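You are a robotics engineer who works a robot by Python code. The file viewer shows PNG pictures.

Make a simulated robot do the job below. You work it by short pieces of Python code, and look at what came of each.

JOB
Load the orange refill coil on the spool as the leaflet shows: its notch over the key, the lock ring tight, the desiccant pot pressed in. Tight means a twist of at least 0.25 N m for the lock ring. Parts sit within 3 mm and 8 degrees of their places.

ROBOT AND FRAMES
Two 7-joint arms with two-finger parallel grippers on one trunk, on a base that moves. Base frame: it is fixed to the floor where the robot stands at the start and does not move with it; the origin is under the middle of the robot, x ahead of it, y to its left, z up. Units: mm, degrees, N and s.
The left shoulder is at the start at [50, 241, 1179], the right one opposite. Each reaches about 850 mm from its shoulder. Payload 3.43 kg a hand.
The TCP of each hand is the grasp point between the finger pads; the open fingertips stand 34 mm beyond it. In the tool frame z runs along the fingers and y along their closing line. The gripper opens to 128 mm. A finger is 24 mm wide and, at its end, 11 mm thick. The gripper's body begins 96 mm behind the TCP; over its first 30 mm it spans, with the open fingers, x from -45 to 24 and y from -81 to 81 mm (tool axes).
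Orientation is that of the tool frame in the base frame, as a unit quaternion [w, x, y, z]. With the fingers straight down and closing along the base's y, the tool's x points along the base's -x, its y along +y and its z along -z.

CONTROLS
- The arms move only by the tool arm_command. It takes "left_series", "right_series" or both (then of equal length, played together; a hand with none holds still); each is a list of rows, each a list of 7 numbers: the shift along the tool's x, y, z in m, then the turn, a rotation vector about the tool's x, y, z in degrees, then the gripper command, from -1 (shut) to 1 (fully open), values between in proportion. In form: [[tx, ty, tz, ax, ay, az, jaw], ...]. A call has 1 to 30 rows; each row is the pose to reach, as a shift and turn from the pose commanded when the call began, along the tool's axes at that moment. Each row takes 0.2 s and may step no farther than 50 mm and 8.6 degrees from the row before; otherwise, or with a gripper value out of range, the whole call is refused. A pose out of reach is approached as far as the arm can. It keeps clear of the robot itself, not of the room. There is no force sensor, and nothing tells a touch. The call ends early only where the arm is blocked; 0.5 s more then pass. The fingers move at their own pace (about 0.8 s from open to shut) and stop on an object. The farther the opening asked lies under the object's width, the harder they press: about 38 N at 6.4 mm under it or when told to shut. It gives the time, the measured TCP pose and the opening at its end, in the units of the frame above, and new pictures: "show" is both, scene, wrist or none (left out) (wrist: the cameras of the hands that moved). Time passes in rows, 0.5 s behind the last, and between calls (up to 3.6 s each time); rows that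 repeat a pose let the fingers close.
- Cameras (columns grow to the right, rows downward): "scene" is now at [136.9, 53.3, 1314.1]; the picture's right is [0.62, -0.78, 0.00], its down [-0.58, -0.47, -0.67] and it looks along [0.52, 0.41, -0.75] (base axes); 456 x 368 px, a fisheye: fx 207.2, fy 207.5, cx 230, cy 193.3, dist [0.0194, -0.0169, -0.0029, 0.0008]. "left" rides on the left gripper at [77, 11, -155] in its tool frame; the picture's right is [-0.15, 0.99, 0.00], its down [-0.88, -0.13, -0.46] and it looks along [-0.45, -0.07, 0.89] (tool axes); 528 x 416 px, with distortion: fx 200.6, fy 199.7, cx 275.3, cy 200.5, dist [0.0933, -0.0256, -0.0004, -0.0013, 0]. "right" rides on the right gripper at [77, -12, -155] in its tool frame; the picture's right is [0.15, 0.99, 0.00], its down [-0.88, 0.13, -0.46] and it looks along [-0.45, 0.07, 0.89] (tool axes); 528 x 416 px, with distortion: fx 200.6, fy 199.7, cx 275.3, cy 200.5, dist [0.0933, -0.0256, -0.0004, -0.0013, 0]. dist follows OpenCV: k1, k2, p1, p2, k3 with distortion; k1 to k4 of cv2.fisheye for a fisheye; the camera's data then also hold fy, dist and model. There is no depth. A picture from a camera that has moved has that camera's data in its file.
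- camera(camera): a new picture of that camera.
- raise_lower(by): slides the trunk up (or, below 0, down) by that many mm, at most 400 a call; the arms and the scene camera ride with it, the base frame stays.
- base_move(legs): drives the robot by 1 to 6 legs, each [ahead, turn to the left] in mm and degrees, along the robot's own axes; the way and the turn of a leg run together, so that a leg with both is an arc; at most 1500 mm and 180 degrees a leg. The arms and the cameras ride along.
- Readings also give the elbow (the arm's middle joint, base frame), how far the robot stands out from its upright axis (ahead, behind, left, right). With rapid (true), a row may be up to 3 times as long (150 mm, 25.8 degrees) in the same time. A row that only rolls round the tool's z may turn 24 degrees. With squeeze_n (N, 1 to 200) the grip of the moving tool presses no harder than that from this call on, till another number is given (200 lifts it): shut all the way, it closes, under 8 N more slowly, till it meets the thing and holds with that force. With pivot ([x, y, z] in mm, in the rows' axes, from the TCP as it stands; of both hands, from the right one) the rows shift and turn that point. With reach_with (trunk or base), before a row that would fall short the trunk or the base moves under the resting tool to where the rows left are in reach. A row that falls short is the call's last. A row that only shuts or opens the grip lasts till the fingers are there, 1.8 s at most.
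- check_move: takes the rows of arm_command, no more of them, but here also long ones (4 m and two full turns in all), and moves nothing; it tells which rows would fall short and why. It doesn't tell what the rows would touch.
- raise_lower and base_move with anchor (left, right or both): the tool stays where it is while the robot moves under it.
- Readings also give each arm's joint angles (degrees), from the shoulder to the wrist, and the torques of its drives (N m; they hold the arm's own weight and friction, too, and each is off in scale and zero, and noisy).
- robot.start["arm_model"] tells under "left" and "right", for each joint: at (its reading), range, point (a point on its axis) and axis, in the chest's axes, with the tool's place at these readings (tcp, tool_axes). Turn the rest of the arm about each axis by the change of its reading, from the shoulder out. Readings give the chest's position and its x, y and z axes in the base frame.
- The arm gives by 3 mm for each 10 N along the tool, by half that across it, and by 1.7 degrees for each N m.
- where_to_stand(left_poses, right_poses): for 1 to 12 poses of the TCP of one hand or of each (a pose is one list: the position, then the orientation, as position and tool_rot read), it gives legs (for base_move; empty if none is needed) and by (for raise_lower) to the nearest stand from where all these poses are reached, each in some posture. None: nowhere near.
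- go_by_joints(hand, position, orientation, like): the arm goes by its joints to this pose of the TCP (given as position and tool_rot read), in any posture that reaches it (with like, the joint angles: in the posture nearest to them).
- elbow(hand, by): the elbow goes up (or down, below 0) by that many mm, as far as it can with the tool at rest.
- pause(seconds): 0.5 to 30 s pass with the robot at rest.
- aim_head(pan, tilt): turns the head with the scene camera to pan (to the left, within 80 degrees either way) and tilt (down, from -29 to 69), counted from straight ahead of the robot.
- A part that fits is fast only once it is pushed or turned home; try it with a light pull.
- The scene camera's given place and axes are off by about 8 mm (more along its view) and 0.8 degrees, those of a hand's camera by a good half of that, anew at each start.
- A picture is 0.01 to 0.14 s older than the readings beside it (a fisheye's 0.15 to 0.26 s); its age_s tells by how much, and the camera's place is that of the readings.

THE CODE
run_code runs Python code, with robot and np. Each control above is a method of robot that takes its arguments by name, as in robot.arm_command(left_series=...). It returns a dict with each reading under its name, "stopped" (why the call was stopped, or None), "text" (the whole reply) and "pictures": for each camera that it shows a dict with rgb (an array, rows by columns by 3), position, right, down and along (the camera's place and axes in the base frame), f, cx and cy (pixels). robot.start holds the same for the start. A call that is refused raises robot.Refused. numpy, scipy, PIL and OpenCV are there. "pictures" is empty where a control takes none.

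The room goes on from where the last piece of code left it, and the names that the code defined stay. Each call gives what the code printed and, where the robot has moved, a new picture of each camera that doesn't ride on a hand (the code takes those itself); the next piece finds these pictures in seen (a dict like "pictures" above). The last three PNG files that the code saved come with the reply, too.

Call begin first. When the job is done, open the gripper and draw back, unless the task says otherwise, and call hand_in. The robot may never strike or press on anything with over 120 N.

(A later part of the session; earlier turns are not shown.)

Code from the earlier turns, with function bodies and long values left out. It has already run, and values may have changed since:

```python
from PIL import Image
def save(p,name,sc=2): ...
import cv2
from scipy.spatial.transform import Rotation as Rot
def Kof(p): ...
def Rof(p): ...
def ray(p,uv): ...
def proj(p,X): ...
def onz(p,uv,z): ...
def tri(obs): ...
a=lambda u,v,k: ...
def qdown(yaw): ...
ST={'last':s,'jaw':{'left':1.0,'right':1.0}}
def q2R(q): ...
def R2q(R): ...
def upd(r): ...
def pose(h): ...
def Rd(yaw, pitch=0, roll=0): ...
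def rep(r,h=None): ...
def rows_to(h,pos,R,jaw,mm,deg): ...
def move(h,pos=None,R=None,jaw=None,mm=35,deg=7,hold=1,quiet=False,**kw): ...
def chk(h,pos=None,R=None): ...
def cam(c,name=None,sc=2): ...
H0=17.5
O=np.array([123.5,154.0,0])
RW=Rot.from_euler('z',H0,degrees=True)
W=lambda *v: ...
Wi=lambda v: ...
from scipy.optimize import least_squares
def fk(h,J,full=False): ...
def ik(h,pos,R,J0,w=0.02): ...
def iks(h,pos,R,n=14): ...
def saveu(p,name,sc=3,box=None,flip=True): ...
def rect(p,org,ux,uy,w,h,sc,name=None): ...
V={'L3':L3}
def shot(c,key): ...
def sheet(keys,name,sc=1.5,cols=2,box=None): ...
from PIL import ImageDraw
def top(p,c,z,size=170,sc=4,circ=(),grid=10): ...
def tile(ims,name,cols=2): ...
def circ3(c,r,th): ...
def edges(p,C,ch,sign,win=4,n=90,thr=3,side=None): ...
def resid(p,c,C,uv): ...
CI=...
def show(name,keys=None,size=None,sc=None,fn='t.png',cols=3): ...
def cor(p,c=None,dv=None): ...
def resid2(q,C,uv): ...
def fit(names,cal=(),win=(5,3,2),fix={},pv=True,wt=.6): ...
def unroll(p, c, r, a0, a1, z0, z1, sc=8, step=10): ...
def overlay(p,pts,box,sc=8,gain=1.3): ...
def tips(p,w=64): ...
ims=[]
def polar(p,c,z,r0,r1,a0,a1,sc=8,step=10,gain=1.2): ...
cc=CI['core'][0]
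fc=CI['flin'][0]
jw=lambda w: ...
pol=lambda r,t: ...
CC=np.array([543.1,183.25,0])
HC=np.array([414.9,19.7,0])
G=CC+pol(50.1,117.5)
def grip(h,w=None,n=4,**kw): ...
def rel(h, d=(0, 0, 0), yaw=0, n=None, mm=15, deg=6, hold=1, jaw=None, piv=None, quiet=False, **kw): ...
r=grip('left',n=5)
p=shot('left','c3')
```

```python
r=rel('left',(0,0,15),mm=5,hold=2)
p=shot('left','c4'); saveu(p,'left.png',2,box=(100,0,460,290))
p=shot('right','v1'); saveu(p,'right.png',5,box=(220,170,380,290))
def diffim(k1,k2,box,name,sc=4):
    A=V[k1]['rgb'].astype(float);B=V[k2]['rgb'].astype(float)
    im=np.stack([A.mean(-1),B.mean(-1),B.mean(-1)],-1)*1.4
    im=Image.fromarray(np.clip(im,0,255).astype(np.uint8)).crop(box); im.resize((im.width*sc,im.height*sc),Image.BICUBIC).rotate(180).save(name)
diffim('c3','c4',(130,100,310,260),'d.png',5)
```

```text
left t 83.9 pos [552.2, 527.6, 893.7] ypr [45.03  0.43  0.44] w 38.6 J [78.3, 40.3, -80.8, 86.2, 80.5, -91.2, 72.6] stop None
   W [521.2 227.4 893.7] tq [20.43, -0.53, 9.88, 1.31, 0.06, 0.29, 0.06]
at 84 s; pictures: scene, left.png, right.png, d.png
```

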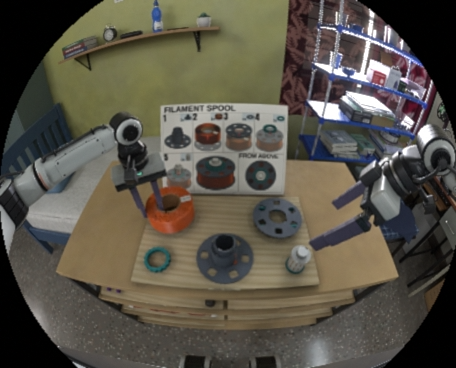

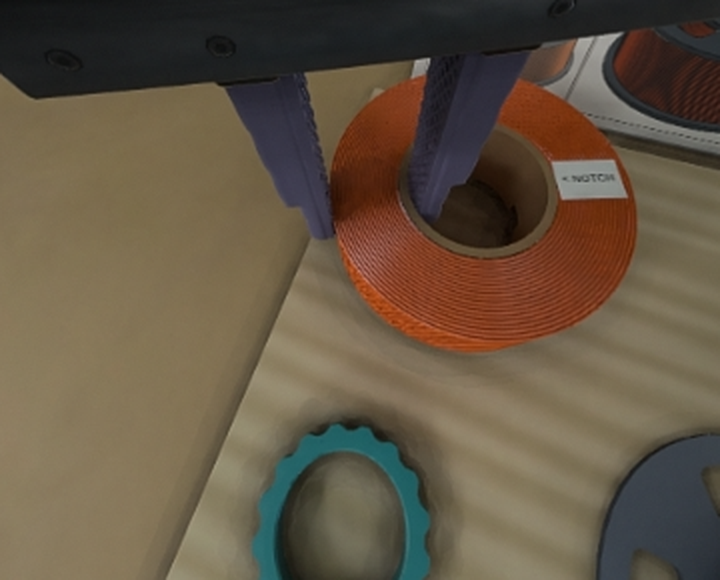

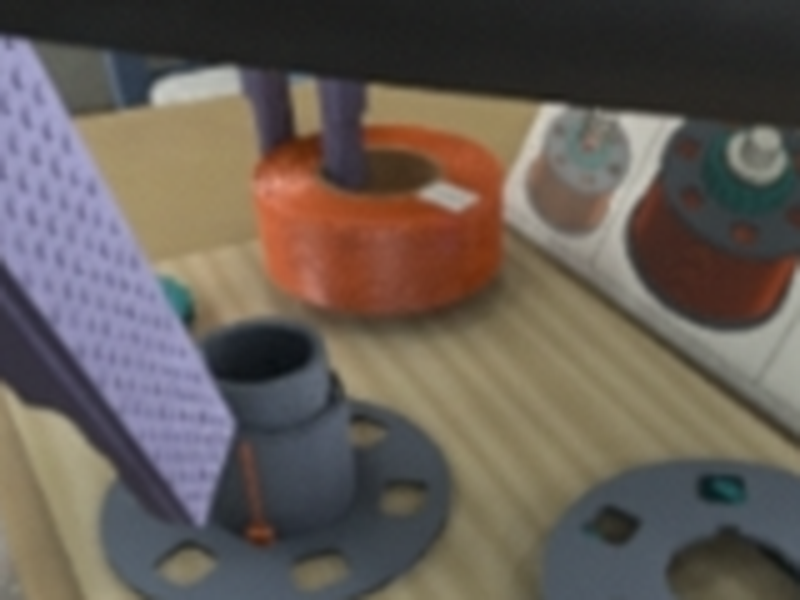

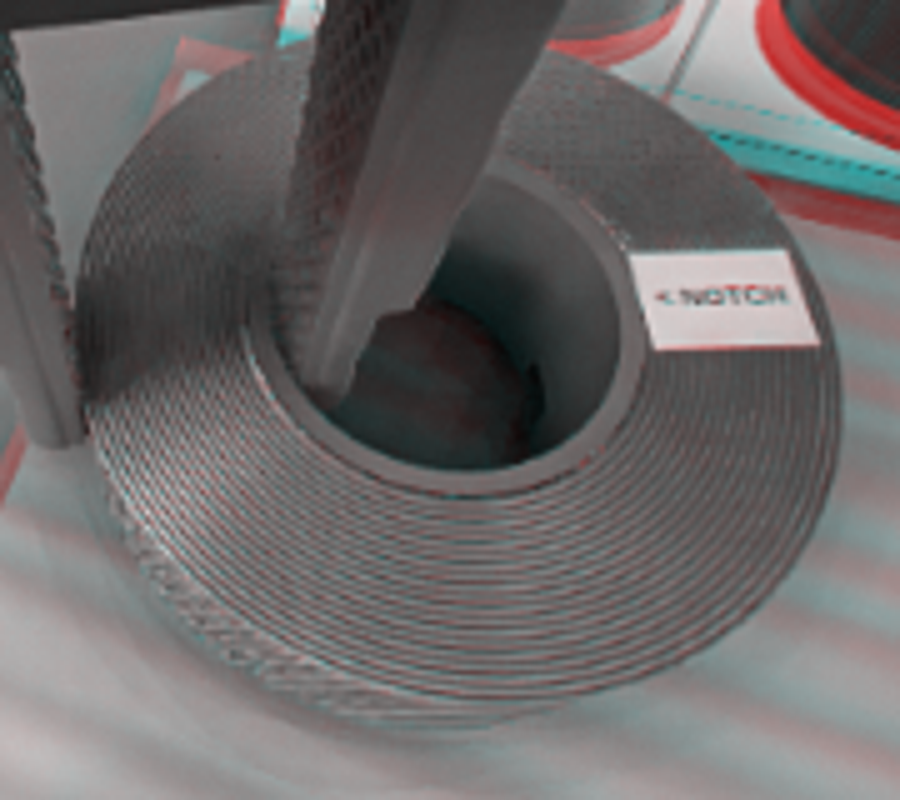

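```python
r=rel('left',(0,0,85),mm=15,hold=0,quiet=True)
G2=HC+pol(50.1,62.4)
move('left',W(G2+[0,0,975]),Rd(H0-27.6),mm=15,deg=4,hold=3); print(Wi(pose('left')[0]),G2)
p=shot('left','c5'); saveu(p,'left.png',3,box=(100,60,420,290))
def fit1(p,C,ch,sg,side=None,win=(5,3,2),free=(0,1),arc=None,thr=2,ret=False):
    C=np.array(C,float); q=cor(p); free=list(free)
    for w in win:
        uv=edges(p,C,ch,sg,w,side=side,thr=thr,n=120)
        if arc is not None and len(uv):
            P=Wi(onz(q,uv,C[2]).reshape(-1,3)); t=np.degrees(np.arctan2(P[:,1]-C[1],P[:,0]-C[0]))
            m=np.zeros(len(t),bool)
            for a0,a1 in arc: m|=((t-a0)%360)<=((a1-a0)%360)
            uv=uv[m]
        def f(x):
            D=C.copy(); D[free]=x; return resid2(q,D,uv)
        o=least_squares(f,C[free],loss='cauchy',f_scale=.3); C[free]=o.x
    print('fit',C,len(uv),'med %.2f'%np.median(np.abs(o.fun)))
    return (C,uv) if ret else C
zc=pose('left')[0][2]-16.8
C1=fit1(p,[HC[0],HC[1],zc,32.4],'lum',1,arc=[(120,0)])
C2=fit1(p,[HC[0],HC[1],zc,69.8],'rg',-1,side=1)
C3=fit1(p,[HC[0],HC[1],814.2,75.1],'rb',1,arc=[(90,220)])
tile([top(cor(p),C1,C1[2],170,4,circ=[32.4,69.8]),top(cor(p),C3,C3[2],190,680/190,circ=[75.1])],'t.png')
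```

```text
left t 89.1 pos [522.1, 348.8, 975.7] ypr [-9.98 -0.02  0.23] w 38.6 J [85.4, 23.4, -78.6, 99.1, 87.0, -100.2, 47.6] stop None
[438.73  65.92 975.7 ] [438.11  64.1    0.  ]
fit [415.44  19.72 958.9   32.4 ] 62 med 0.08
fit [415.08  20.72 958.9   69.8 ] 81 med 0.44
fit [415.42  18.26 814.2   75.1 ] 31 med 0.19
at 89 s; pictures: scene, left.png, t.png
```

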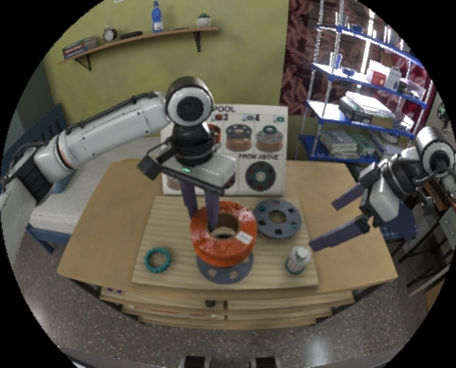

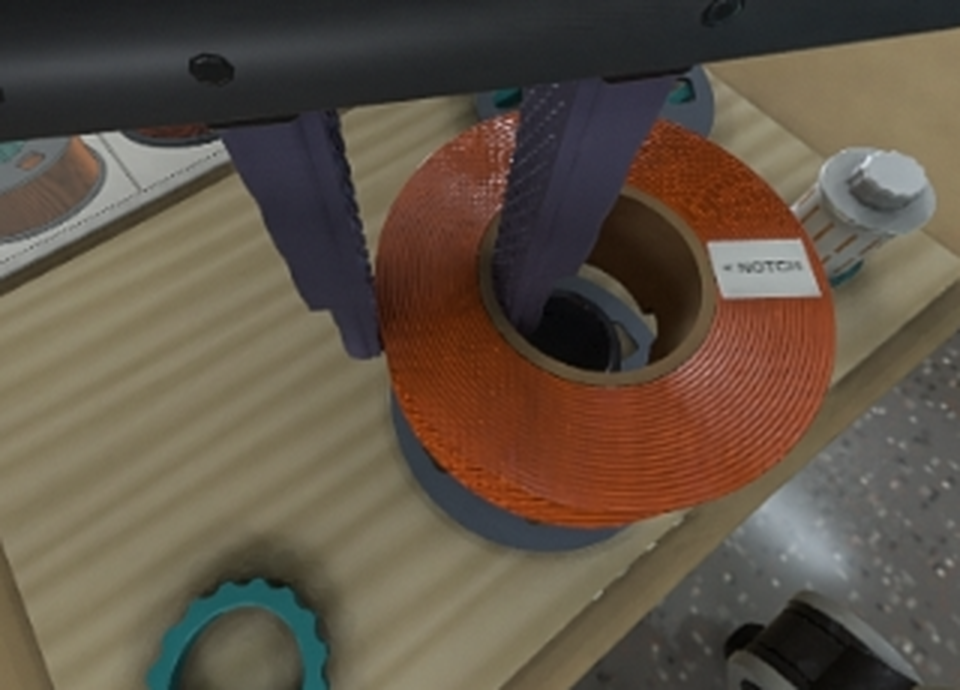

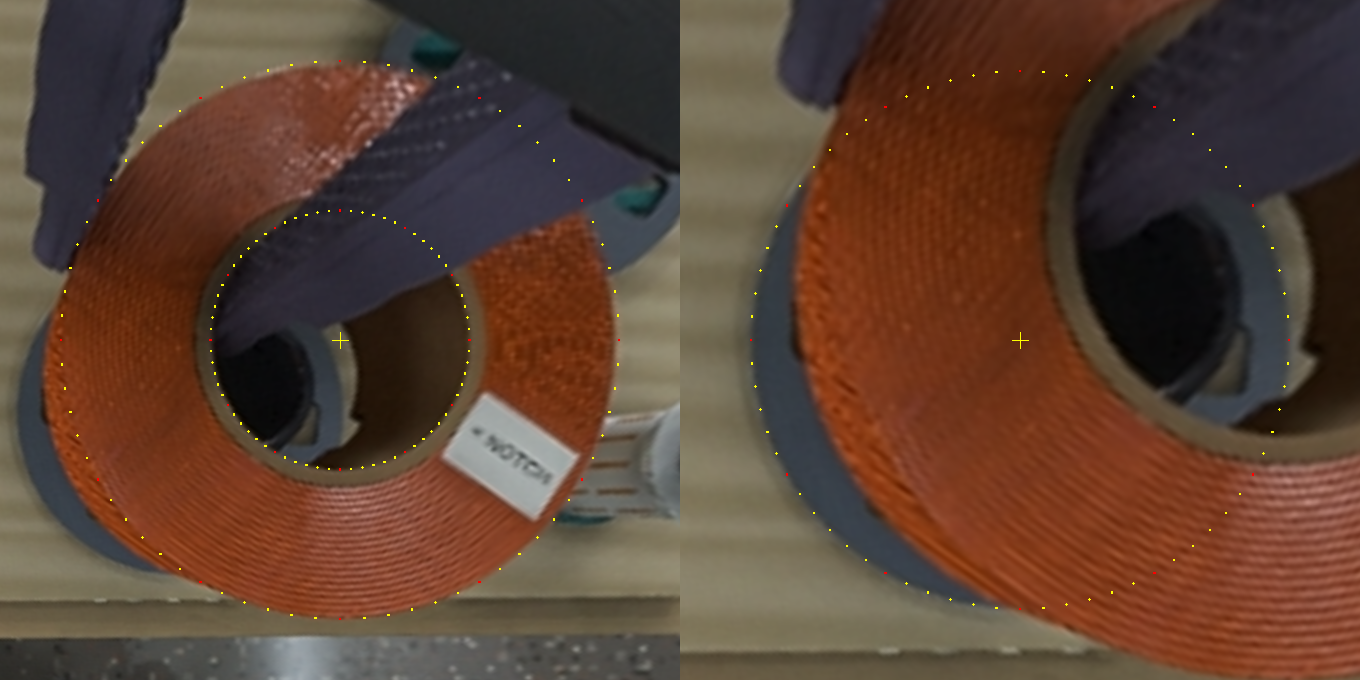

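```python
C1=fit1(p,[HC[0],HC[1],zc,32.4],'lum',1,arc=[(120,320)],free=(0,1,2))
C2=fit1(p,[HC[0],HC[1],zc,69.8],'rg',-1,arc=[(200,290),(0,60)],free=(0,1,2))
Cb=fit1(p,[HC[0],HC[1],zc-52,32.4],'lum',-1,arc=[(255,350)])
r=rel('left',(0,-0.5,-30),mm=8,hold=3)
p=shot('left','c6'); saveu(p,'left.png',3,box=(100,60,420,290))
zc=pose('left')[0][2]-17.3
C1=fit1(p,[HC[0],HC[1],zc,32.4],'lum',1,arc=[(120,320)])
C3=fit1(p,[HC[0],HC[1],814.2,75.1],'rb',1,arc=[(90,190)])
C4=fit1(p,[HC[0],HC[1],887.3,21.9],'lum',1,arc=[(240,350)],win=(3,2))
tile([top(cor(p),HC,887.3,90,6,circ=[21.9,26]),top(cor(p),C1,zc-52,90,6,circ=[32.4]),polar(p,C1,zc,28,75,205,265)],'t.png',2)
```

```text
fit [415.49  18.8  957.48  32.4 ] 61 med 0.02
fit [415.34  19.39 957.48  69.8 ] 51 med 0.13
fit [415.    19.75 906.9   32.4 ] 17 med 0.13
left t 90.6 pos [522.4, 347.2, 944.9] ypr [-9.87 -0.02  0.23] w 38.6 J [82.4, 23.6, -80.4, 99.2, 84.0, -97.6, 47.3] stop None
   W [438.53  64.31 944.9 ] tq [19.43, -1.62, 9.45, 0.98, 0.18, 0.26, 0.05]
fit [414.5   18.22 927.6   32.4 ] 61 med 0.01
fit [413.96  19.01 814.2   75.1 ] 29 med 0.16
fit [414.49  18.63 887.3   21.9 ] 24 med 0.15
at 91 s; pictures: scene, left.png, t.png
```

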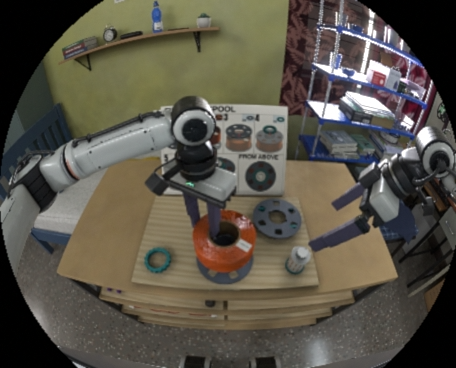

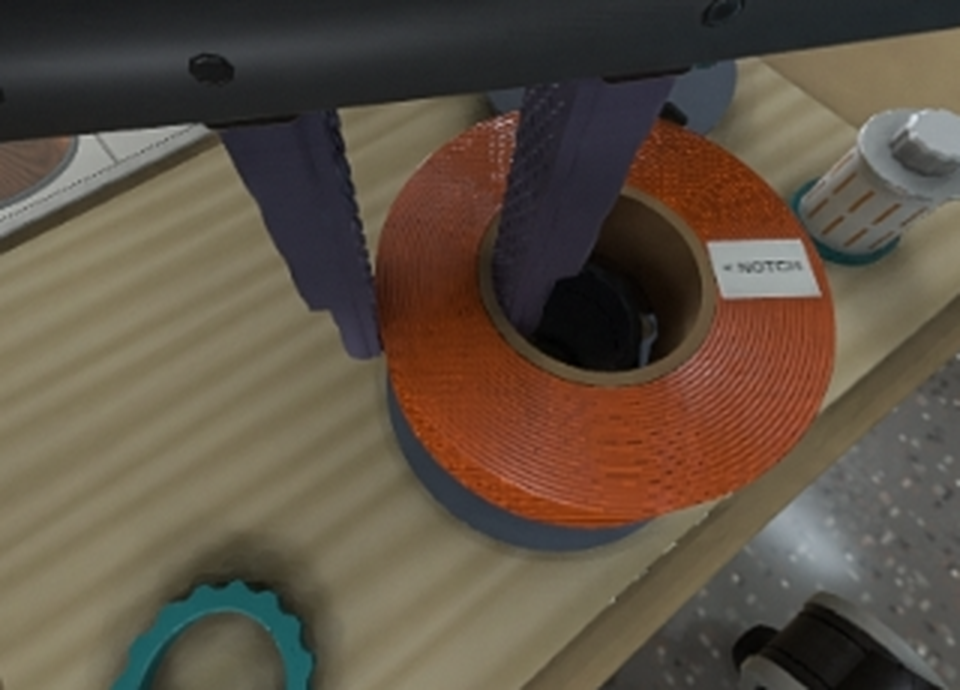

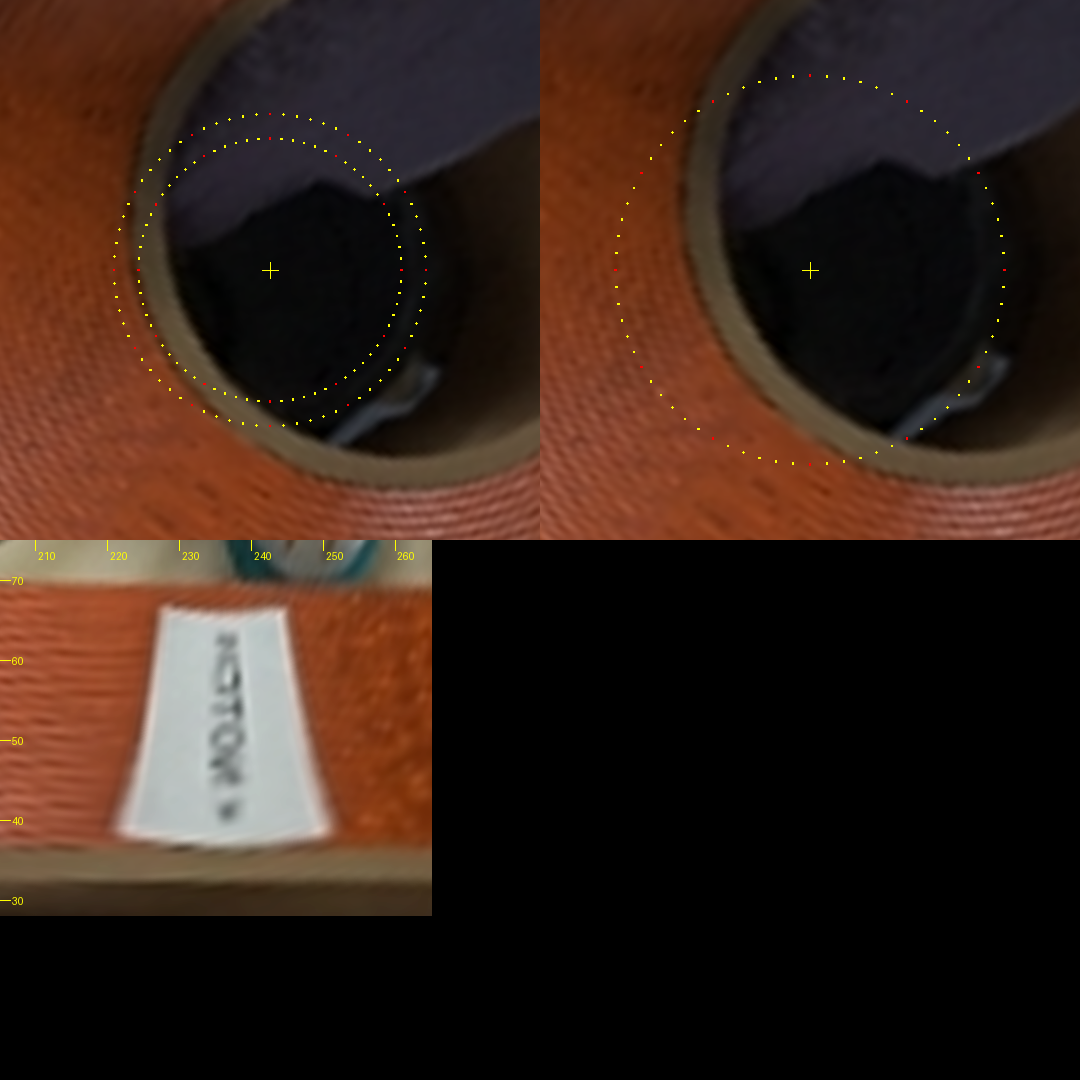

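```python
r=rel('left',(0,0,-12),yaw=-0.6,piv=HC,mm=4,hold=2)
r=rel('left',(0,0,-8.5),mm=3,hold=2)
p=shot('left','c7'); diffim('c6','c7',(130,100,310,260),'d.png',5)
p=shot('right','v2'); saveu(p,'right.png',5,box=(240,130,400,290))
```

```text
left t 91.8 pos [522.8, 346.0, 933.0] ypr [-10.55   0.46   0.04] w 38.6 J [81.1, 23.8, -81.1, 99.5, 82.5, -96.3, 46.7] stop None
   W [438.55  63.04 933.  ] tq [19.27, -0.38, 9.86, 0.98, 0.2, 0.23, 0.0]
left t 92.9 pos [523.1, 346.6, 924.3] ypr [-10.44   0.32   0.26] w 38.6 J [80.4, 23.9, -81.6, 99.4, 81.6, -95.7, 46.6] stop None
   W [439.02  63.52 924.3 ] tq [19.19, -0.53, 9.6, 1.49, 0.19, 0.36, 0.08]
at 93 s; pictures: scene, d.png, right.png
```

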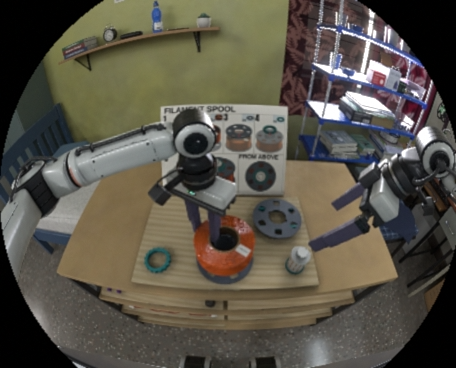

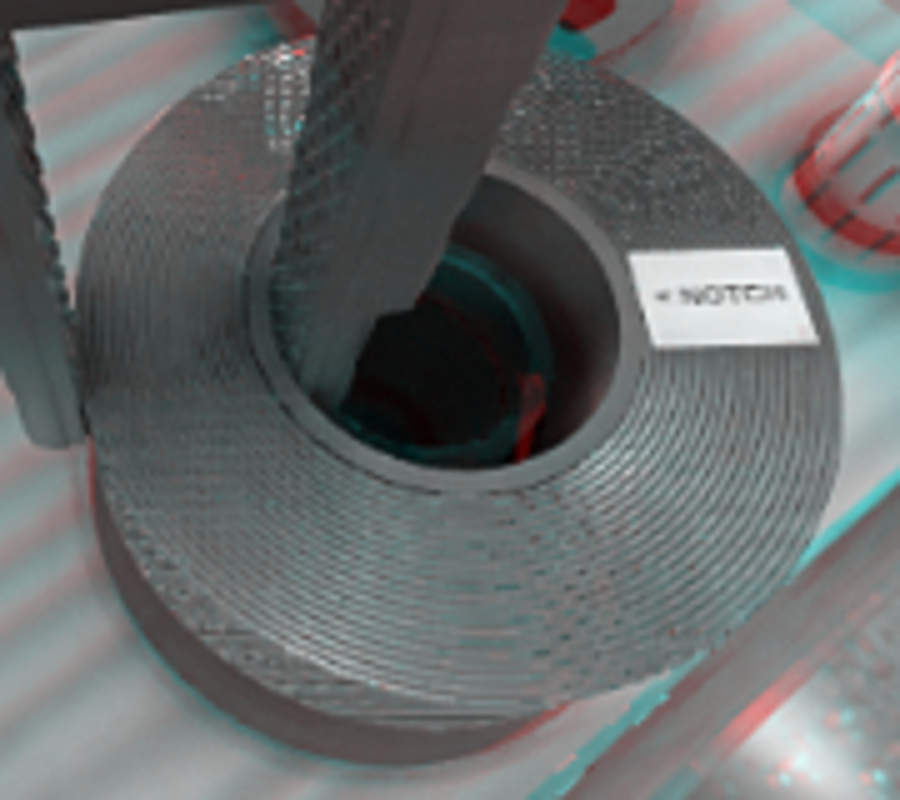

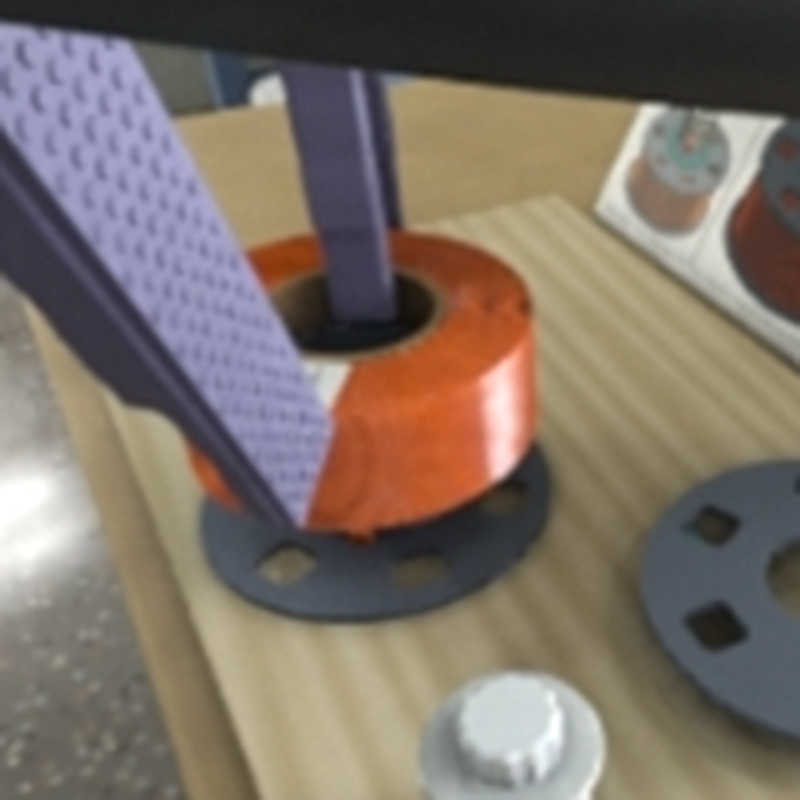

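```python
r=grip('left',48,n=5)
p=shot('left','c8'); saveu(p,'left.png',3,box=(100,60,420,290))
p=shot('right','v3'); saveu(p,'right.png',5,box=(240,130,400,290))
```

```text
left t 94.5 pos [523.4, 346.6, 924.6] ypr [-10.44   0.22   0.13] w 47.6 J [80.4, 23.8, -81.6, 99.3, 81.6, -95.7, 46.5] stop None
at 95 s; pictures: scene, left.png, right.png
```

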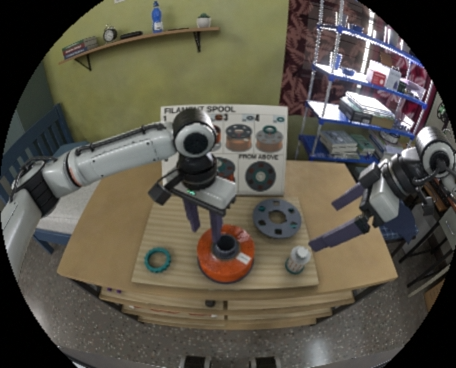

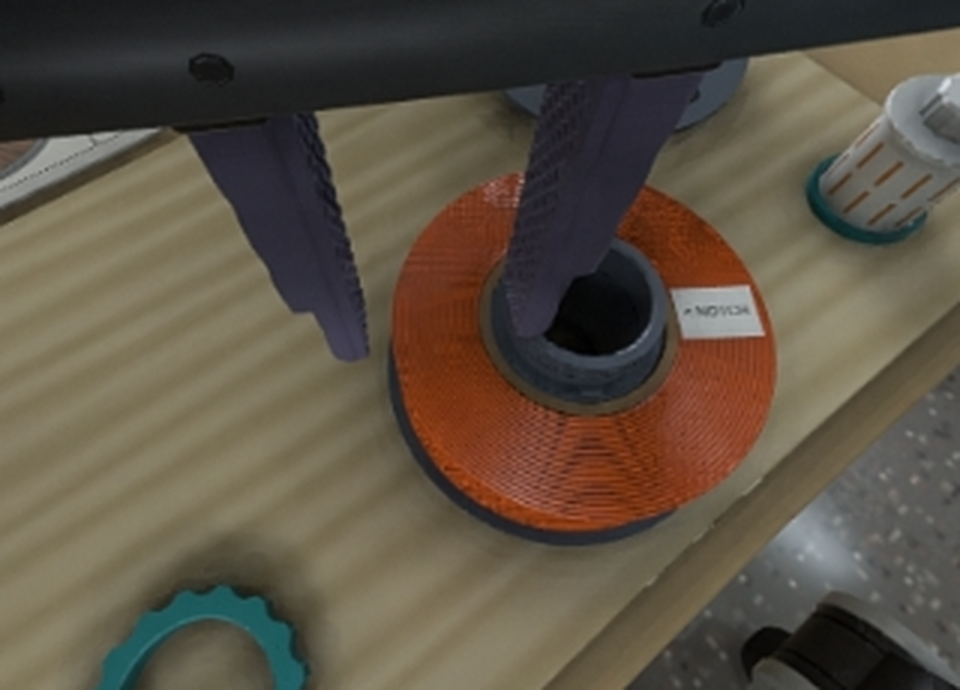

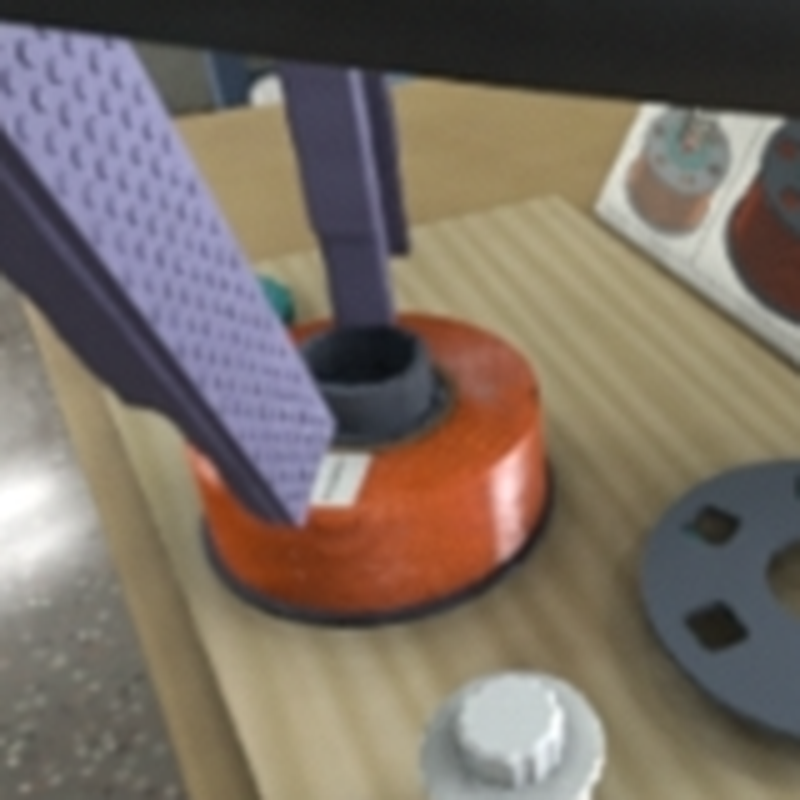

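```python
r=rel('left',(0,0,40),mm=20,hold=0,quiet=True)
move('left',W(430,20,985),Rd(H0,35),jaw=1,quiet=True)
move('left',W(425,20,935),Rd(H0,35),hold=2)
p=shot('left','d0'); saveu(p,'left.png',4,box=(150,20,410,230))
fit1(p,[HC[0],HC[1],887.3,21.9],'lum',1)
for k in('d0','c8'):
    fit1(V[k],[HC[0],HC[1],867.5,69.8],'rg',-1,side=1,free=(0,1,2))
tile([unroll(p,HC,31,125,235,850,895),polar(V['c8'],HC,867.5,28,75,205,265)],'t.png')
```

```text
left t 98.0 pos [522.7, 301.1, 936.0] ypr [17.21 34.98  0.13] w 127.9 J [78.9, 18.0, -91.3, 122.4, 44.4, -99.5, 100.6] stop None
fit [413.49  17.64 887.3   21.9 ] 118 med 0.27
fit [413.68  17.53 865.68  69.8 ] 81 med 0.13
fit [414.48  15.44 865.95  69.8 ] 79 med 0.14
at 98 s; pictures: scene, left.png, t.png
```

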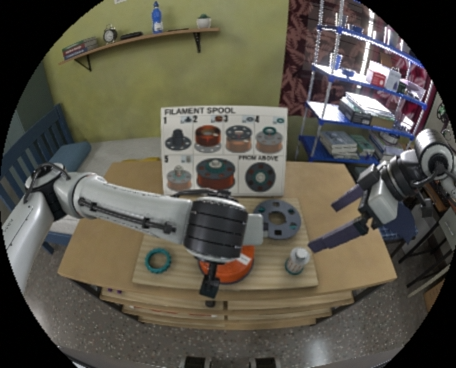

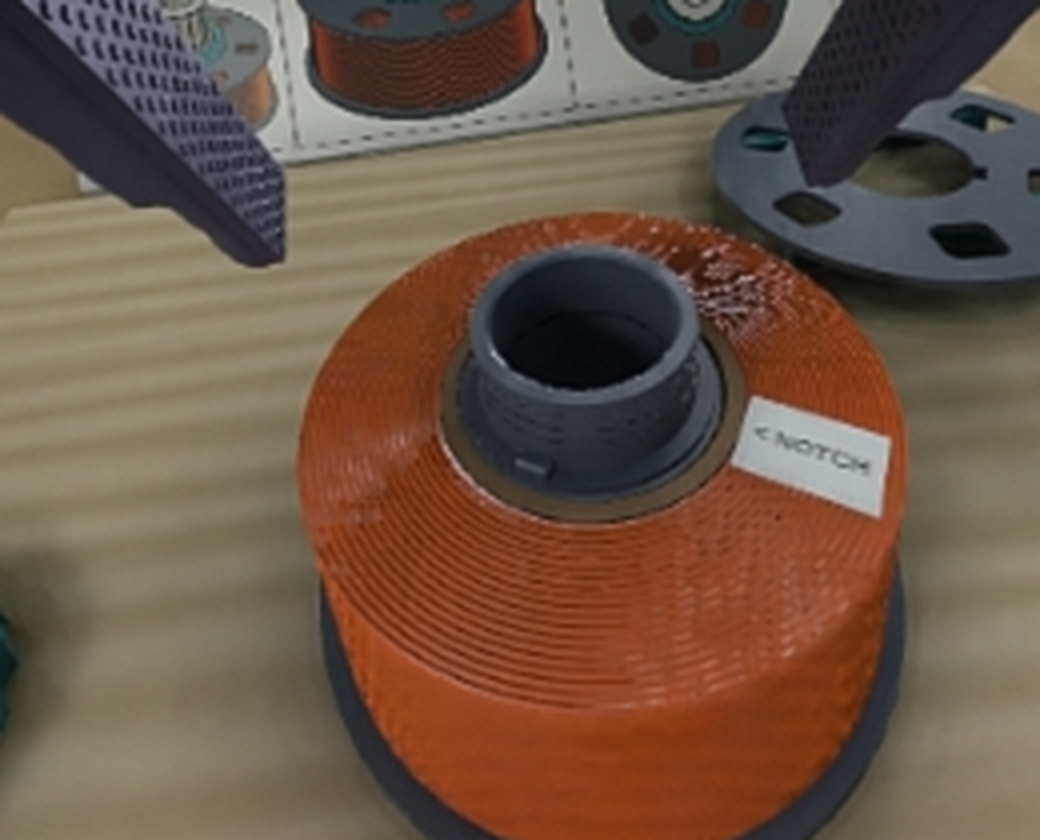

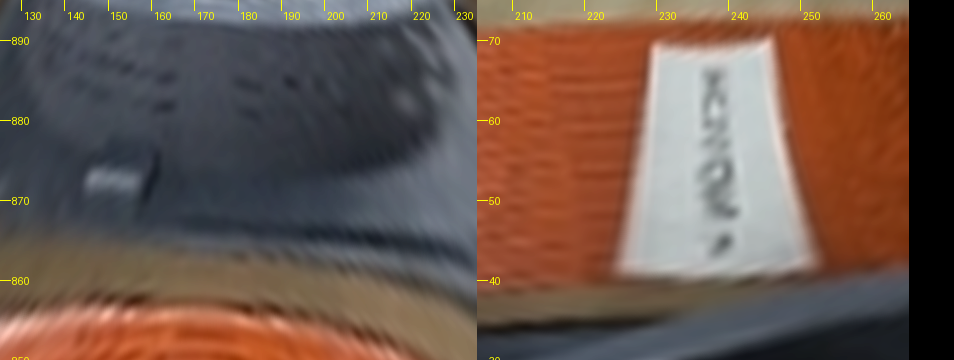

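```python
move('left',W(430,20,985),Rd(H0,20),quiet=True)
move('left',W(460,20,950),Rd(H0,0),hold=2); shot('left','d1')
move('left',W(430,0,945),Rd(H0-35,0),hold=2); shot('left','d2')
move('left',W(400,35,945),Rd(H0-215+90,0),hold=2,quiet=True)
move('left',W(390,35,945),Rd(H0-200,0),hold=2); shot('left','d3')
CI['hub2']=[[413.7,17.5,887.3,21.9],'lum',1,None,['d0','d1','d2','d3']]
CI['coil2']=[[413.7,17.5,866,69.8],'rg',-1,1,['d0','d1','d2','d3']]
CI['ringin'][4]+=['d1','d3']; CI['fl'][4]+=['d0']
fit(['base','hubin','hub2','coil2','ringin','fl','flin'],win=(4,2))
HC=np.r_[CI['hub2'][0][:2],0]
tile([top(cor(V[k]),HC,871,90,6,circ=[31]) for k in('d1','d2','d3')]+[polar(V['d1'],HC,866,28,75,205,265)],'t.png')
tile([polar(V[k],HC,871,18,40,a_-40,a_+40,sc=14,gain=1.8) for k,a_ in(('d0',145),('d1',145),('d2',145),('d3',325))],'t2.png')
```

```text
left t 100.3 pos [555.3, 311.8, 949.6] ypr [17.61  0.21 -0.15] w 127.9 J [80.0, 14.4, -76.7, 89.0, 79.8, -100.2, 72.7] stop None
left t 102.1 pos [533.8, 282.9, 944.6] ypr [-17.36  -0.15   0.21] w 127.9 J [81.0, 12.4, -79.4, 92.9, 81.6, -99.2, 44.3] stop None
left t 107.9 pos [484.8, 305.9, 944.3] ypr [177.48   0.23   0.12] w 127.9 J [84.1, 21.1, -83.4, 106.8, 86.1, -95.8, -114.7] stop None
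base [414.73  19.7  814.38  75.03] sd [0.23 0.22 0.5  0.12] a0:60/0.19 a1:60/0.18 a2:60/0.19 a3:60/0.19 L4:42/0.18 r0:42/0.20 c0:34/0.18 c1:22/0.10 p0:43/0.24 f0:32/0.21 b0:60/0.19 b1:45/0.14 b2:60/0.20 b3:60/0.18
hubin [414.9   19.55 887.42  21.87] sd [0.2  0.19 0.36 0.04] a0:60/0.18 a1:60/0.19 a2:60/0.19 a3:60/0.19 L4:60/0.20 r0:60/0.16 c0:41/0.16 p0:60/0.18 b0:60/0.18 b1:60/0.14 b2:60/0.19 b3:60/0.18
hub2 [414.62  17.23 887.06  21.91] sd [0.3  0.23 0.55 0.07] d0:58/0.18 d1:60/0.19 d2:60/0.19 d3:60/0.17
coil2 [414.37  16.77 865.95  70.04] sd [0.32 0.24 0.63 0.21] d0:41/0.14 d1:60/0.16 d2:60/0.02 d3:60/0.05
ringin [393.48 199.15 824.89  27.15] sd [0.25 0.36 0.55 0.06] r0:60/0.17 a0:60/0.18 a1:52/0.22 a3:56/0.19 c1:58/0.18 b0:59/0.21 b3:57/0.19 d1:60/0.23 d3:32/0.23
fl [ 541.04 -133.74  828.13   75.2 ] sd [0.36 0.35 0.52 0.13] a1:46/0.19 c0:54/0.31 r0:37/0.18 a3:29/0.39 a0:48/0.32 p0:60/0.22 f0:60/0.18 b2:45/0.30 b3:39/0.22 d0:47/0.54
flin [ 540.92 -133.68  828.37   26.38] sd [0.35 0.35 0.51 0.06] a1:52/0.25 c0:54/0.28 r0:53/0.38 a3:24/0.18 p0:52/0.43 f0:56/0.24 b3:57/0.34
at 108 s; pictures: scene, t.png, t2.png
```

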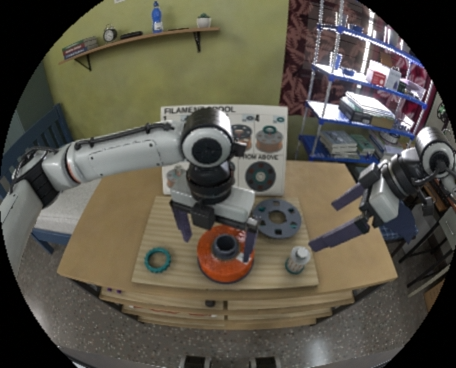

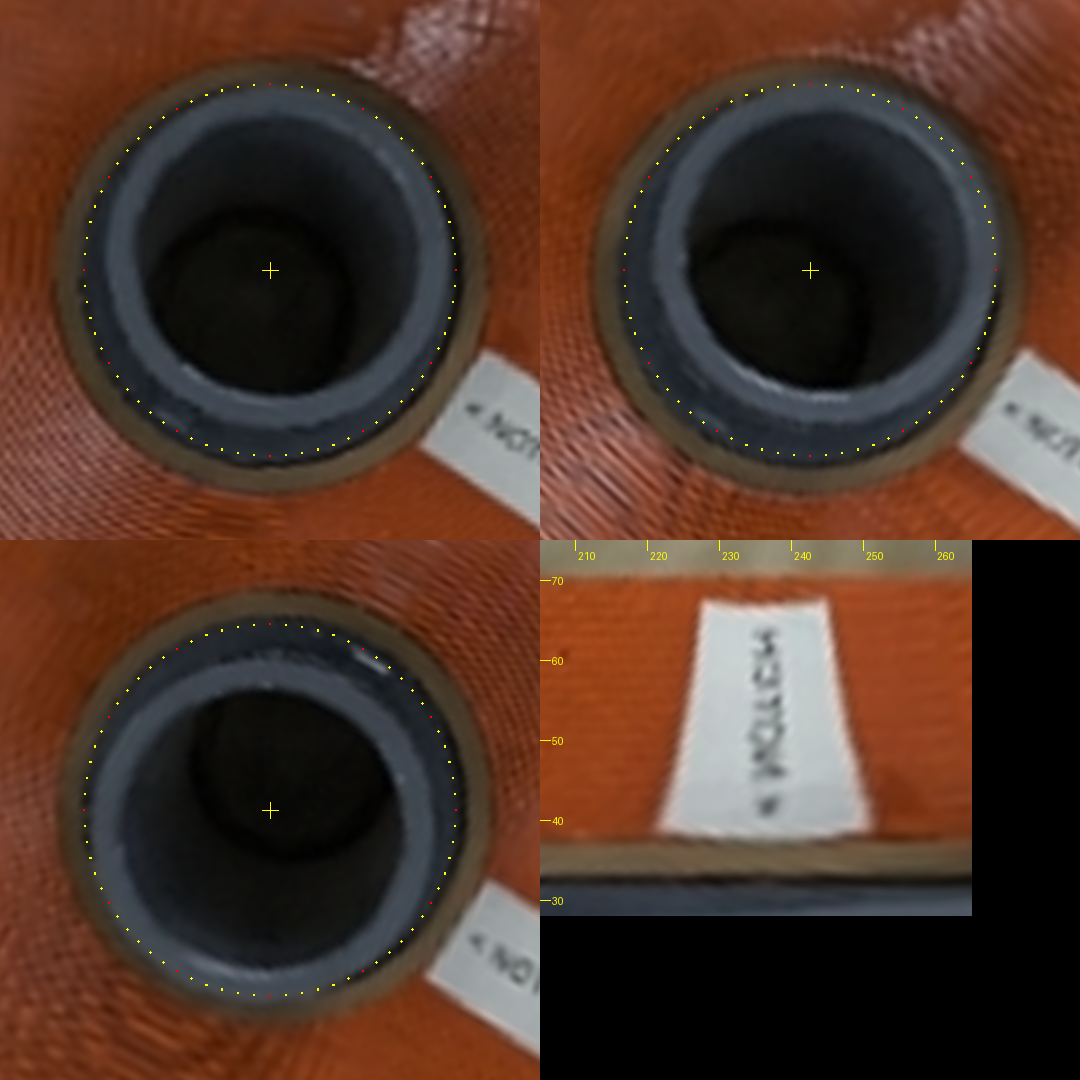

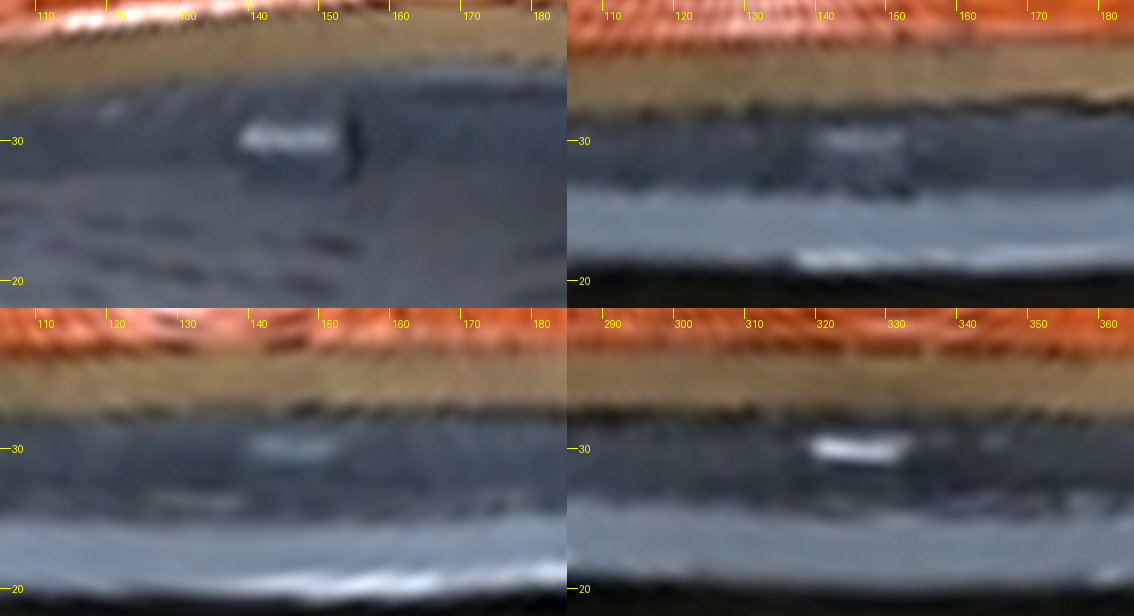

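```python
move('left',W(400,120,1000),Rd(H0-120,0),quiet=True)
move('left',W(390,190,980),Rd(H0-70,30))
FC=np.array([541.0,-133.7,0]); GF=FC+pol(49.3,180)
move('right',W(430,-190,1010),Rd(H0,0),quiet=False)
move('right',W(GF+[0,0,980]),Rd(H0-90,0),jaw=jw(68),quiet=True)
move('right',W(GF+[0,0,880]),Rd(H0-90,0),mm=25,hold=3); print(Wi(pose('right')[0]),GF)
p=shot('right','g0'); saveu(p,'right.png',3,box=(100,60,460,290))
fit1(p,[541,-133.7,828.3,75.2],'rb',1,arc=[(0,170)])
fit1(p,[541,-133.7,828.3,26.4],'rb',-1)
```

```text
left t 113.1 pos [438.1, 453.5, 979.2] ypr [-52.17  29.92  -0.2 ] w 127.9 J [70.2, 72.6, -68.0, 127.3, 96.0, -67.3, -17.6] stop None
right t 115.3 pos [590.2, 103.9, 1009.5] ypr [17.72 -0.    0.  ] w 128.0 J [85.2, 43.6, -74.0, 108.6, -89.2, 103.2, -115.7] stop None
right t 119.9 pos [632.9, 170.7, 878.2] ypr [-72.59   0.02   0.16] w 68.2 J [73.9, 30.3, -81.2, 90.1, -103.9, 90.5, -31.2] stop None
[ 490.85 -137.25  878.2 ] [ 491.7 -133.7    0. ]
fit [ 542.23 -133.13  828.3    75.2 ] 56 med 0.18
fit [ 542.01 -132.72  828.3    26.4 ] 91 med 0.19
at 120 s; pictures: scene, right.png
```

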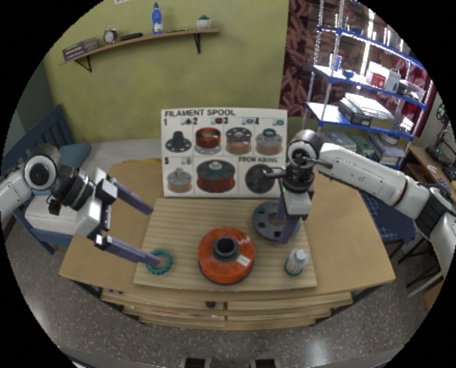

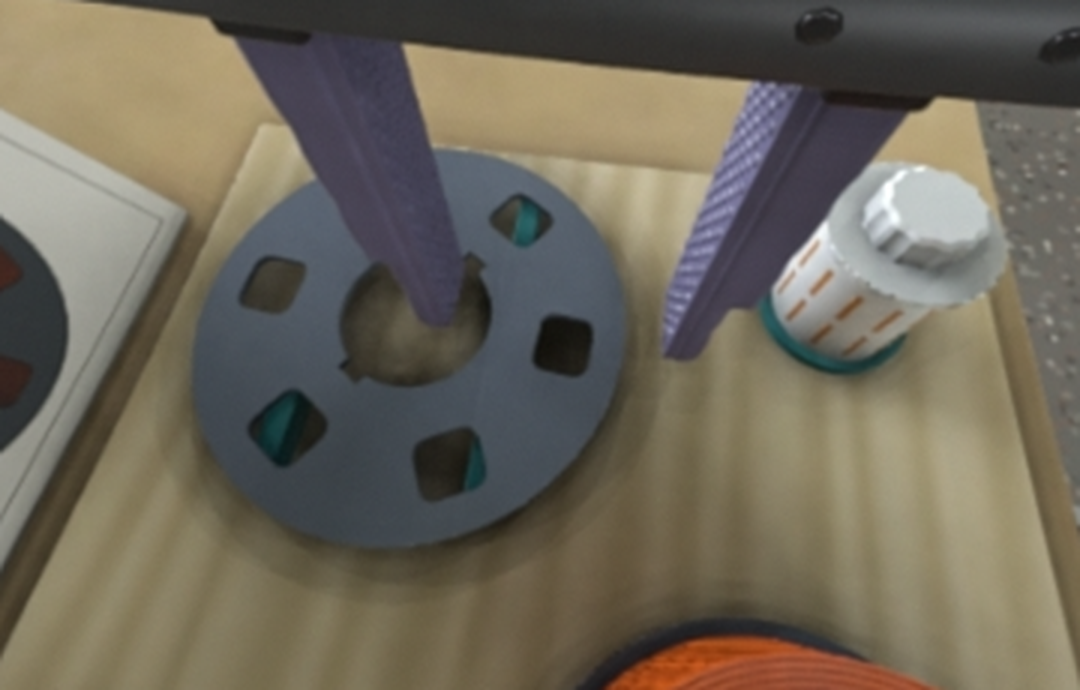

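```python
r=rel('right',(1.9,4.3,-8),hold=1)
d=856.8-pose('right')[0][2]
r=rel('right',(0,0,d),mm=5,hold=2)
p=shot('right','g1'); saveu(p,'right.png',3,box=(100,60,460,290))
fit1(p,[541,-133.7,828.3,75.2],'rb',1,arc=[(0,170)],free=(0,1,2))
fit1(p,[541,-133.7,828.3,26.4],'rb',-1,arc=[(330,150)])
```

```text
right t 120.5 pos [632.1, 177.4, 869.7] ypr [-72.59  -0.     0.  ] w 68.2 J [73.3, 29.0, -81.7, 88.4, -104.6, 89.7, -31.5] stop None
   W [ 492.1  -130.62  869.7 ] tq [14.56, 0.68, 6.47, 1.62, -0.1, -0.11, -0.02]
right t 121.6 pos [632.5, 176.7, 858.6] ypr [-72.59   0.02   0.16] w 68.2 J [72.3, 28.8, -82.2, 87.9, -105.5, 88.5, -31.6] stop None
   W [ 492.27 -131.41  858.6 ] tq [14.35, 0.4, 6.53, 1.49, -0.05, -0.04, -0.03]
fit [ 540.96 -135.03  829.15   75.2 ] 57 med 0.15
fit [ 541.3  -134.68  828.3    26.4 ] 57 med 0.19
at 122 s; pictures: scene, right.png
```

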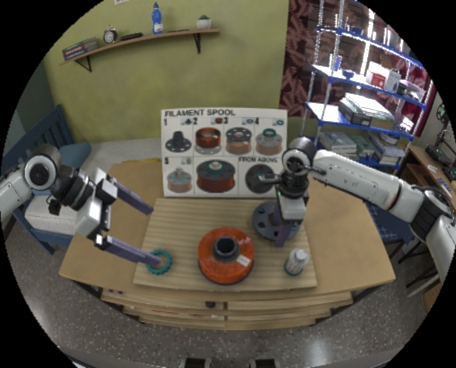

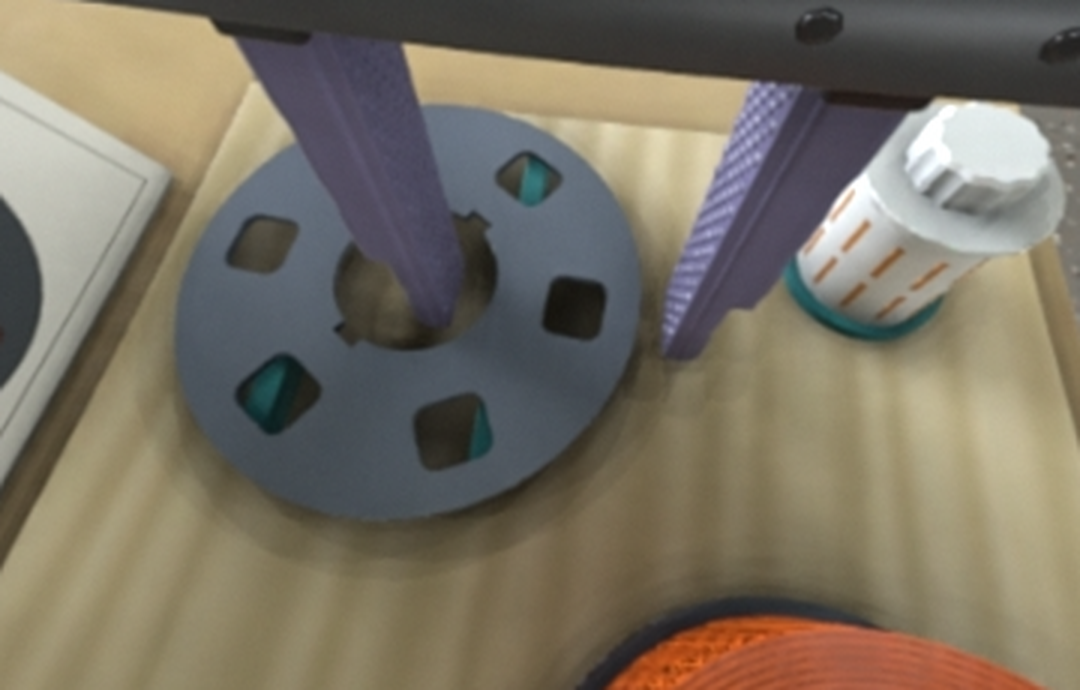

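```python
print(ST['last']['chest position'],ST['last']['robot x, y, heading'])
r=rel('right',(-0.3,-3.3,-1),hold=3)
def intool(p,C): return p['Rt'].inv().apply(W(C[:3])-p['tcp'])
p=shot('right','g2'); C=fit1(p,[541,-133.7,828.3,75.2],'rb',1,arc=[(0,170)],free=(0,1,2)); print('tool',intool(p,C))
r=upd(robot.pause(seconds=1.5)); rep(r,'right'); print(r['chest position'],r['robot x, y, heading'])
p=shot('right','g3'); C=fit1(p,[541,-133.7,828.3,75.2],'rb',1,arc=[(0,170)],free=(0,1,2)); print('tool',intool(p,C))
```

```text
[124.2, 152.4, 1189.8] [123.5, 154.0, 17.4]
right t 122.5 pos [634.3, 174.3, 858.4] ypr [-72.59   0.02   0.16] w 68.2 J [72.2, 29.4, -82.2, 88.1, -105.5, 88.3, -32.0] stop None
   W [ 493.26 -134.24  858.4 ] tq [14.74, 0.12, 6.46, 1.35, -0.04, -0.01, -0.05]
fit [ 540.71 -134.77  828.55   75.2 ] 57 med 0.04
tool [-0.44 47.37 29.99]
right t 124.0 pos [634.3, 174.4, 858.5] ypr [-72.59   0.02   0.16] w 68.2 J [72.2, 29.4, -82.2, 88.1, -105.5, 88.3, -32.0] stop None
[124.2, 152.4, 1189.8] [123.5, 154.0, 17.4]
fit [ 540.72 -134.71  828.25   75.2 ] 57 med 0.02
tool [-0.48 47.34 30.39]
at 124 s; pictures: scene
```

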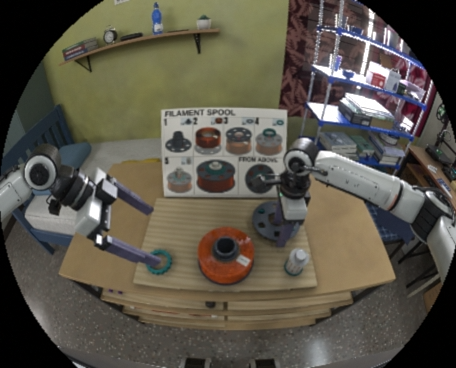

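```python
r=rel('right',(-1.8,0,-1.8),hold=2)
r=grip('right',n=5)
p=shot('right','g4'); C=fit1(p,[541,-133.7,828.3,75.2],'rb',1,arc=[(0,170)],free=(0,1,2)); print('tool',intool(p,C))
r=rel('right',(0,0,15),mm=5,hold=2)
p=shot('right','g5'); C=fit1(p,[541,-133.7,843,75.2],'rb',1,arc=[(0,170)],free=(0,1,2)); print('tool',intool(p,C))
saveu(p,'right.png',3,box=(100,60,460,290)); diffim('g4','g5',(220,100,420,280),'d.png',5)
```

```text
right t 124.9 pos [630.8, 173.0, 855.3] ypr [-72.59   0.02   0.16] w 68.2 J [71.9, 29.6, -82.3, 88.7, -105.7, 88.2, -31.6] stop None
   W [ 489.53 -134.43  855.3 ] tq [14.45, -0.15, 6.44, 1.12, -0.01, -0.07, -0.09]
right t 126.5 pos [630.7, 173.2, 855.2] ypr [-72.59  -0.     0.  ] w 48.8 J [71.9, 29.6, -82.3, 88.7, -105.7, 88.2, -31.6] stop None
fit [ 539.85 -134.83  829.73   75.2 ] 57 med 0.05
tool [-0.54 50.35 25.47]
right t 127.6 pos [630.3, 173.1, 870.8] ypr [-72.59  -0.     0.  ] w 48.8 J [73.2, 29.9, -81.5, 89.6, -104.5, 89.8, -31.2] stop None
   W [ 489.09 -134.18  870.8 ] tq [15.22, -0.2, 6.69, 1.04, 0.02, 0.03, -0.08]
fit [ 539.58 -135.16  843.93   75.2 ] 57 med 0.02
tool [-0.89 50.5  26.87]
at 128 s; pictures: scene, right.png, d.png
```

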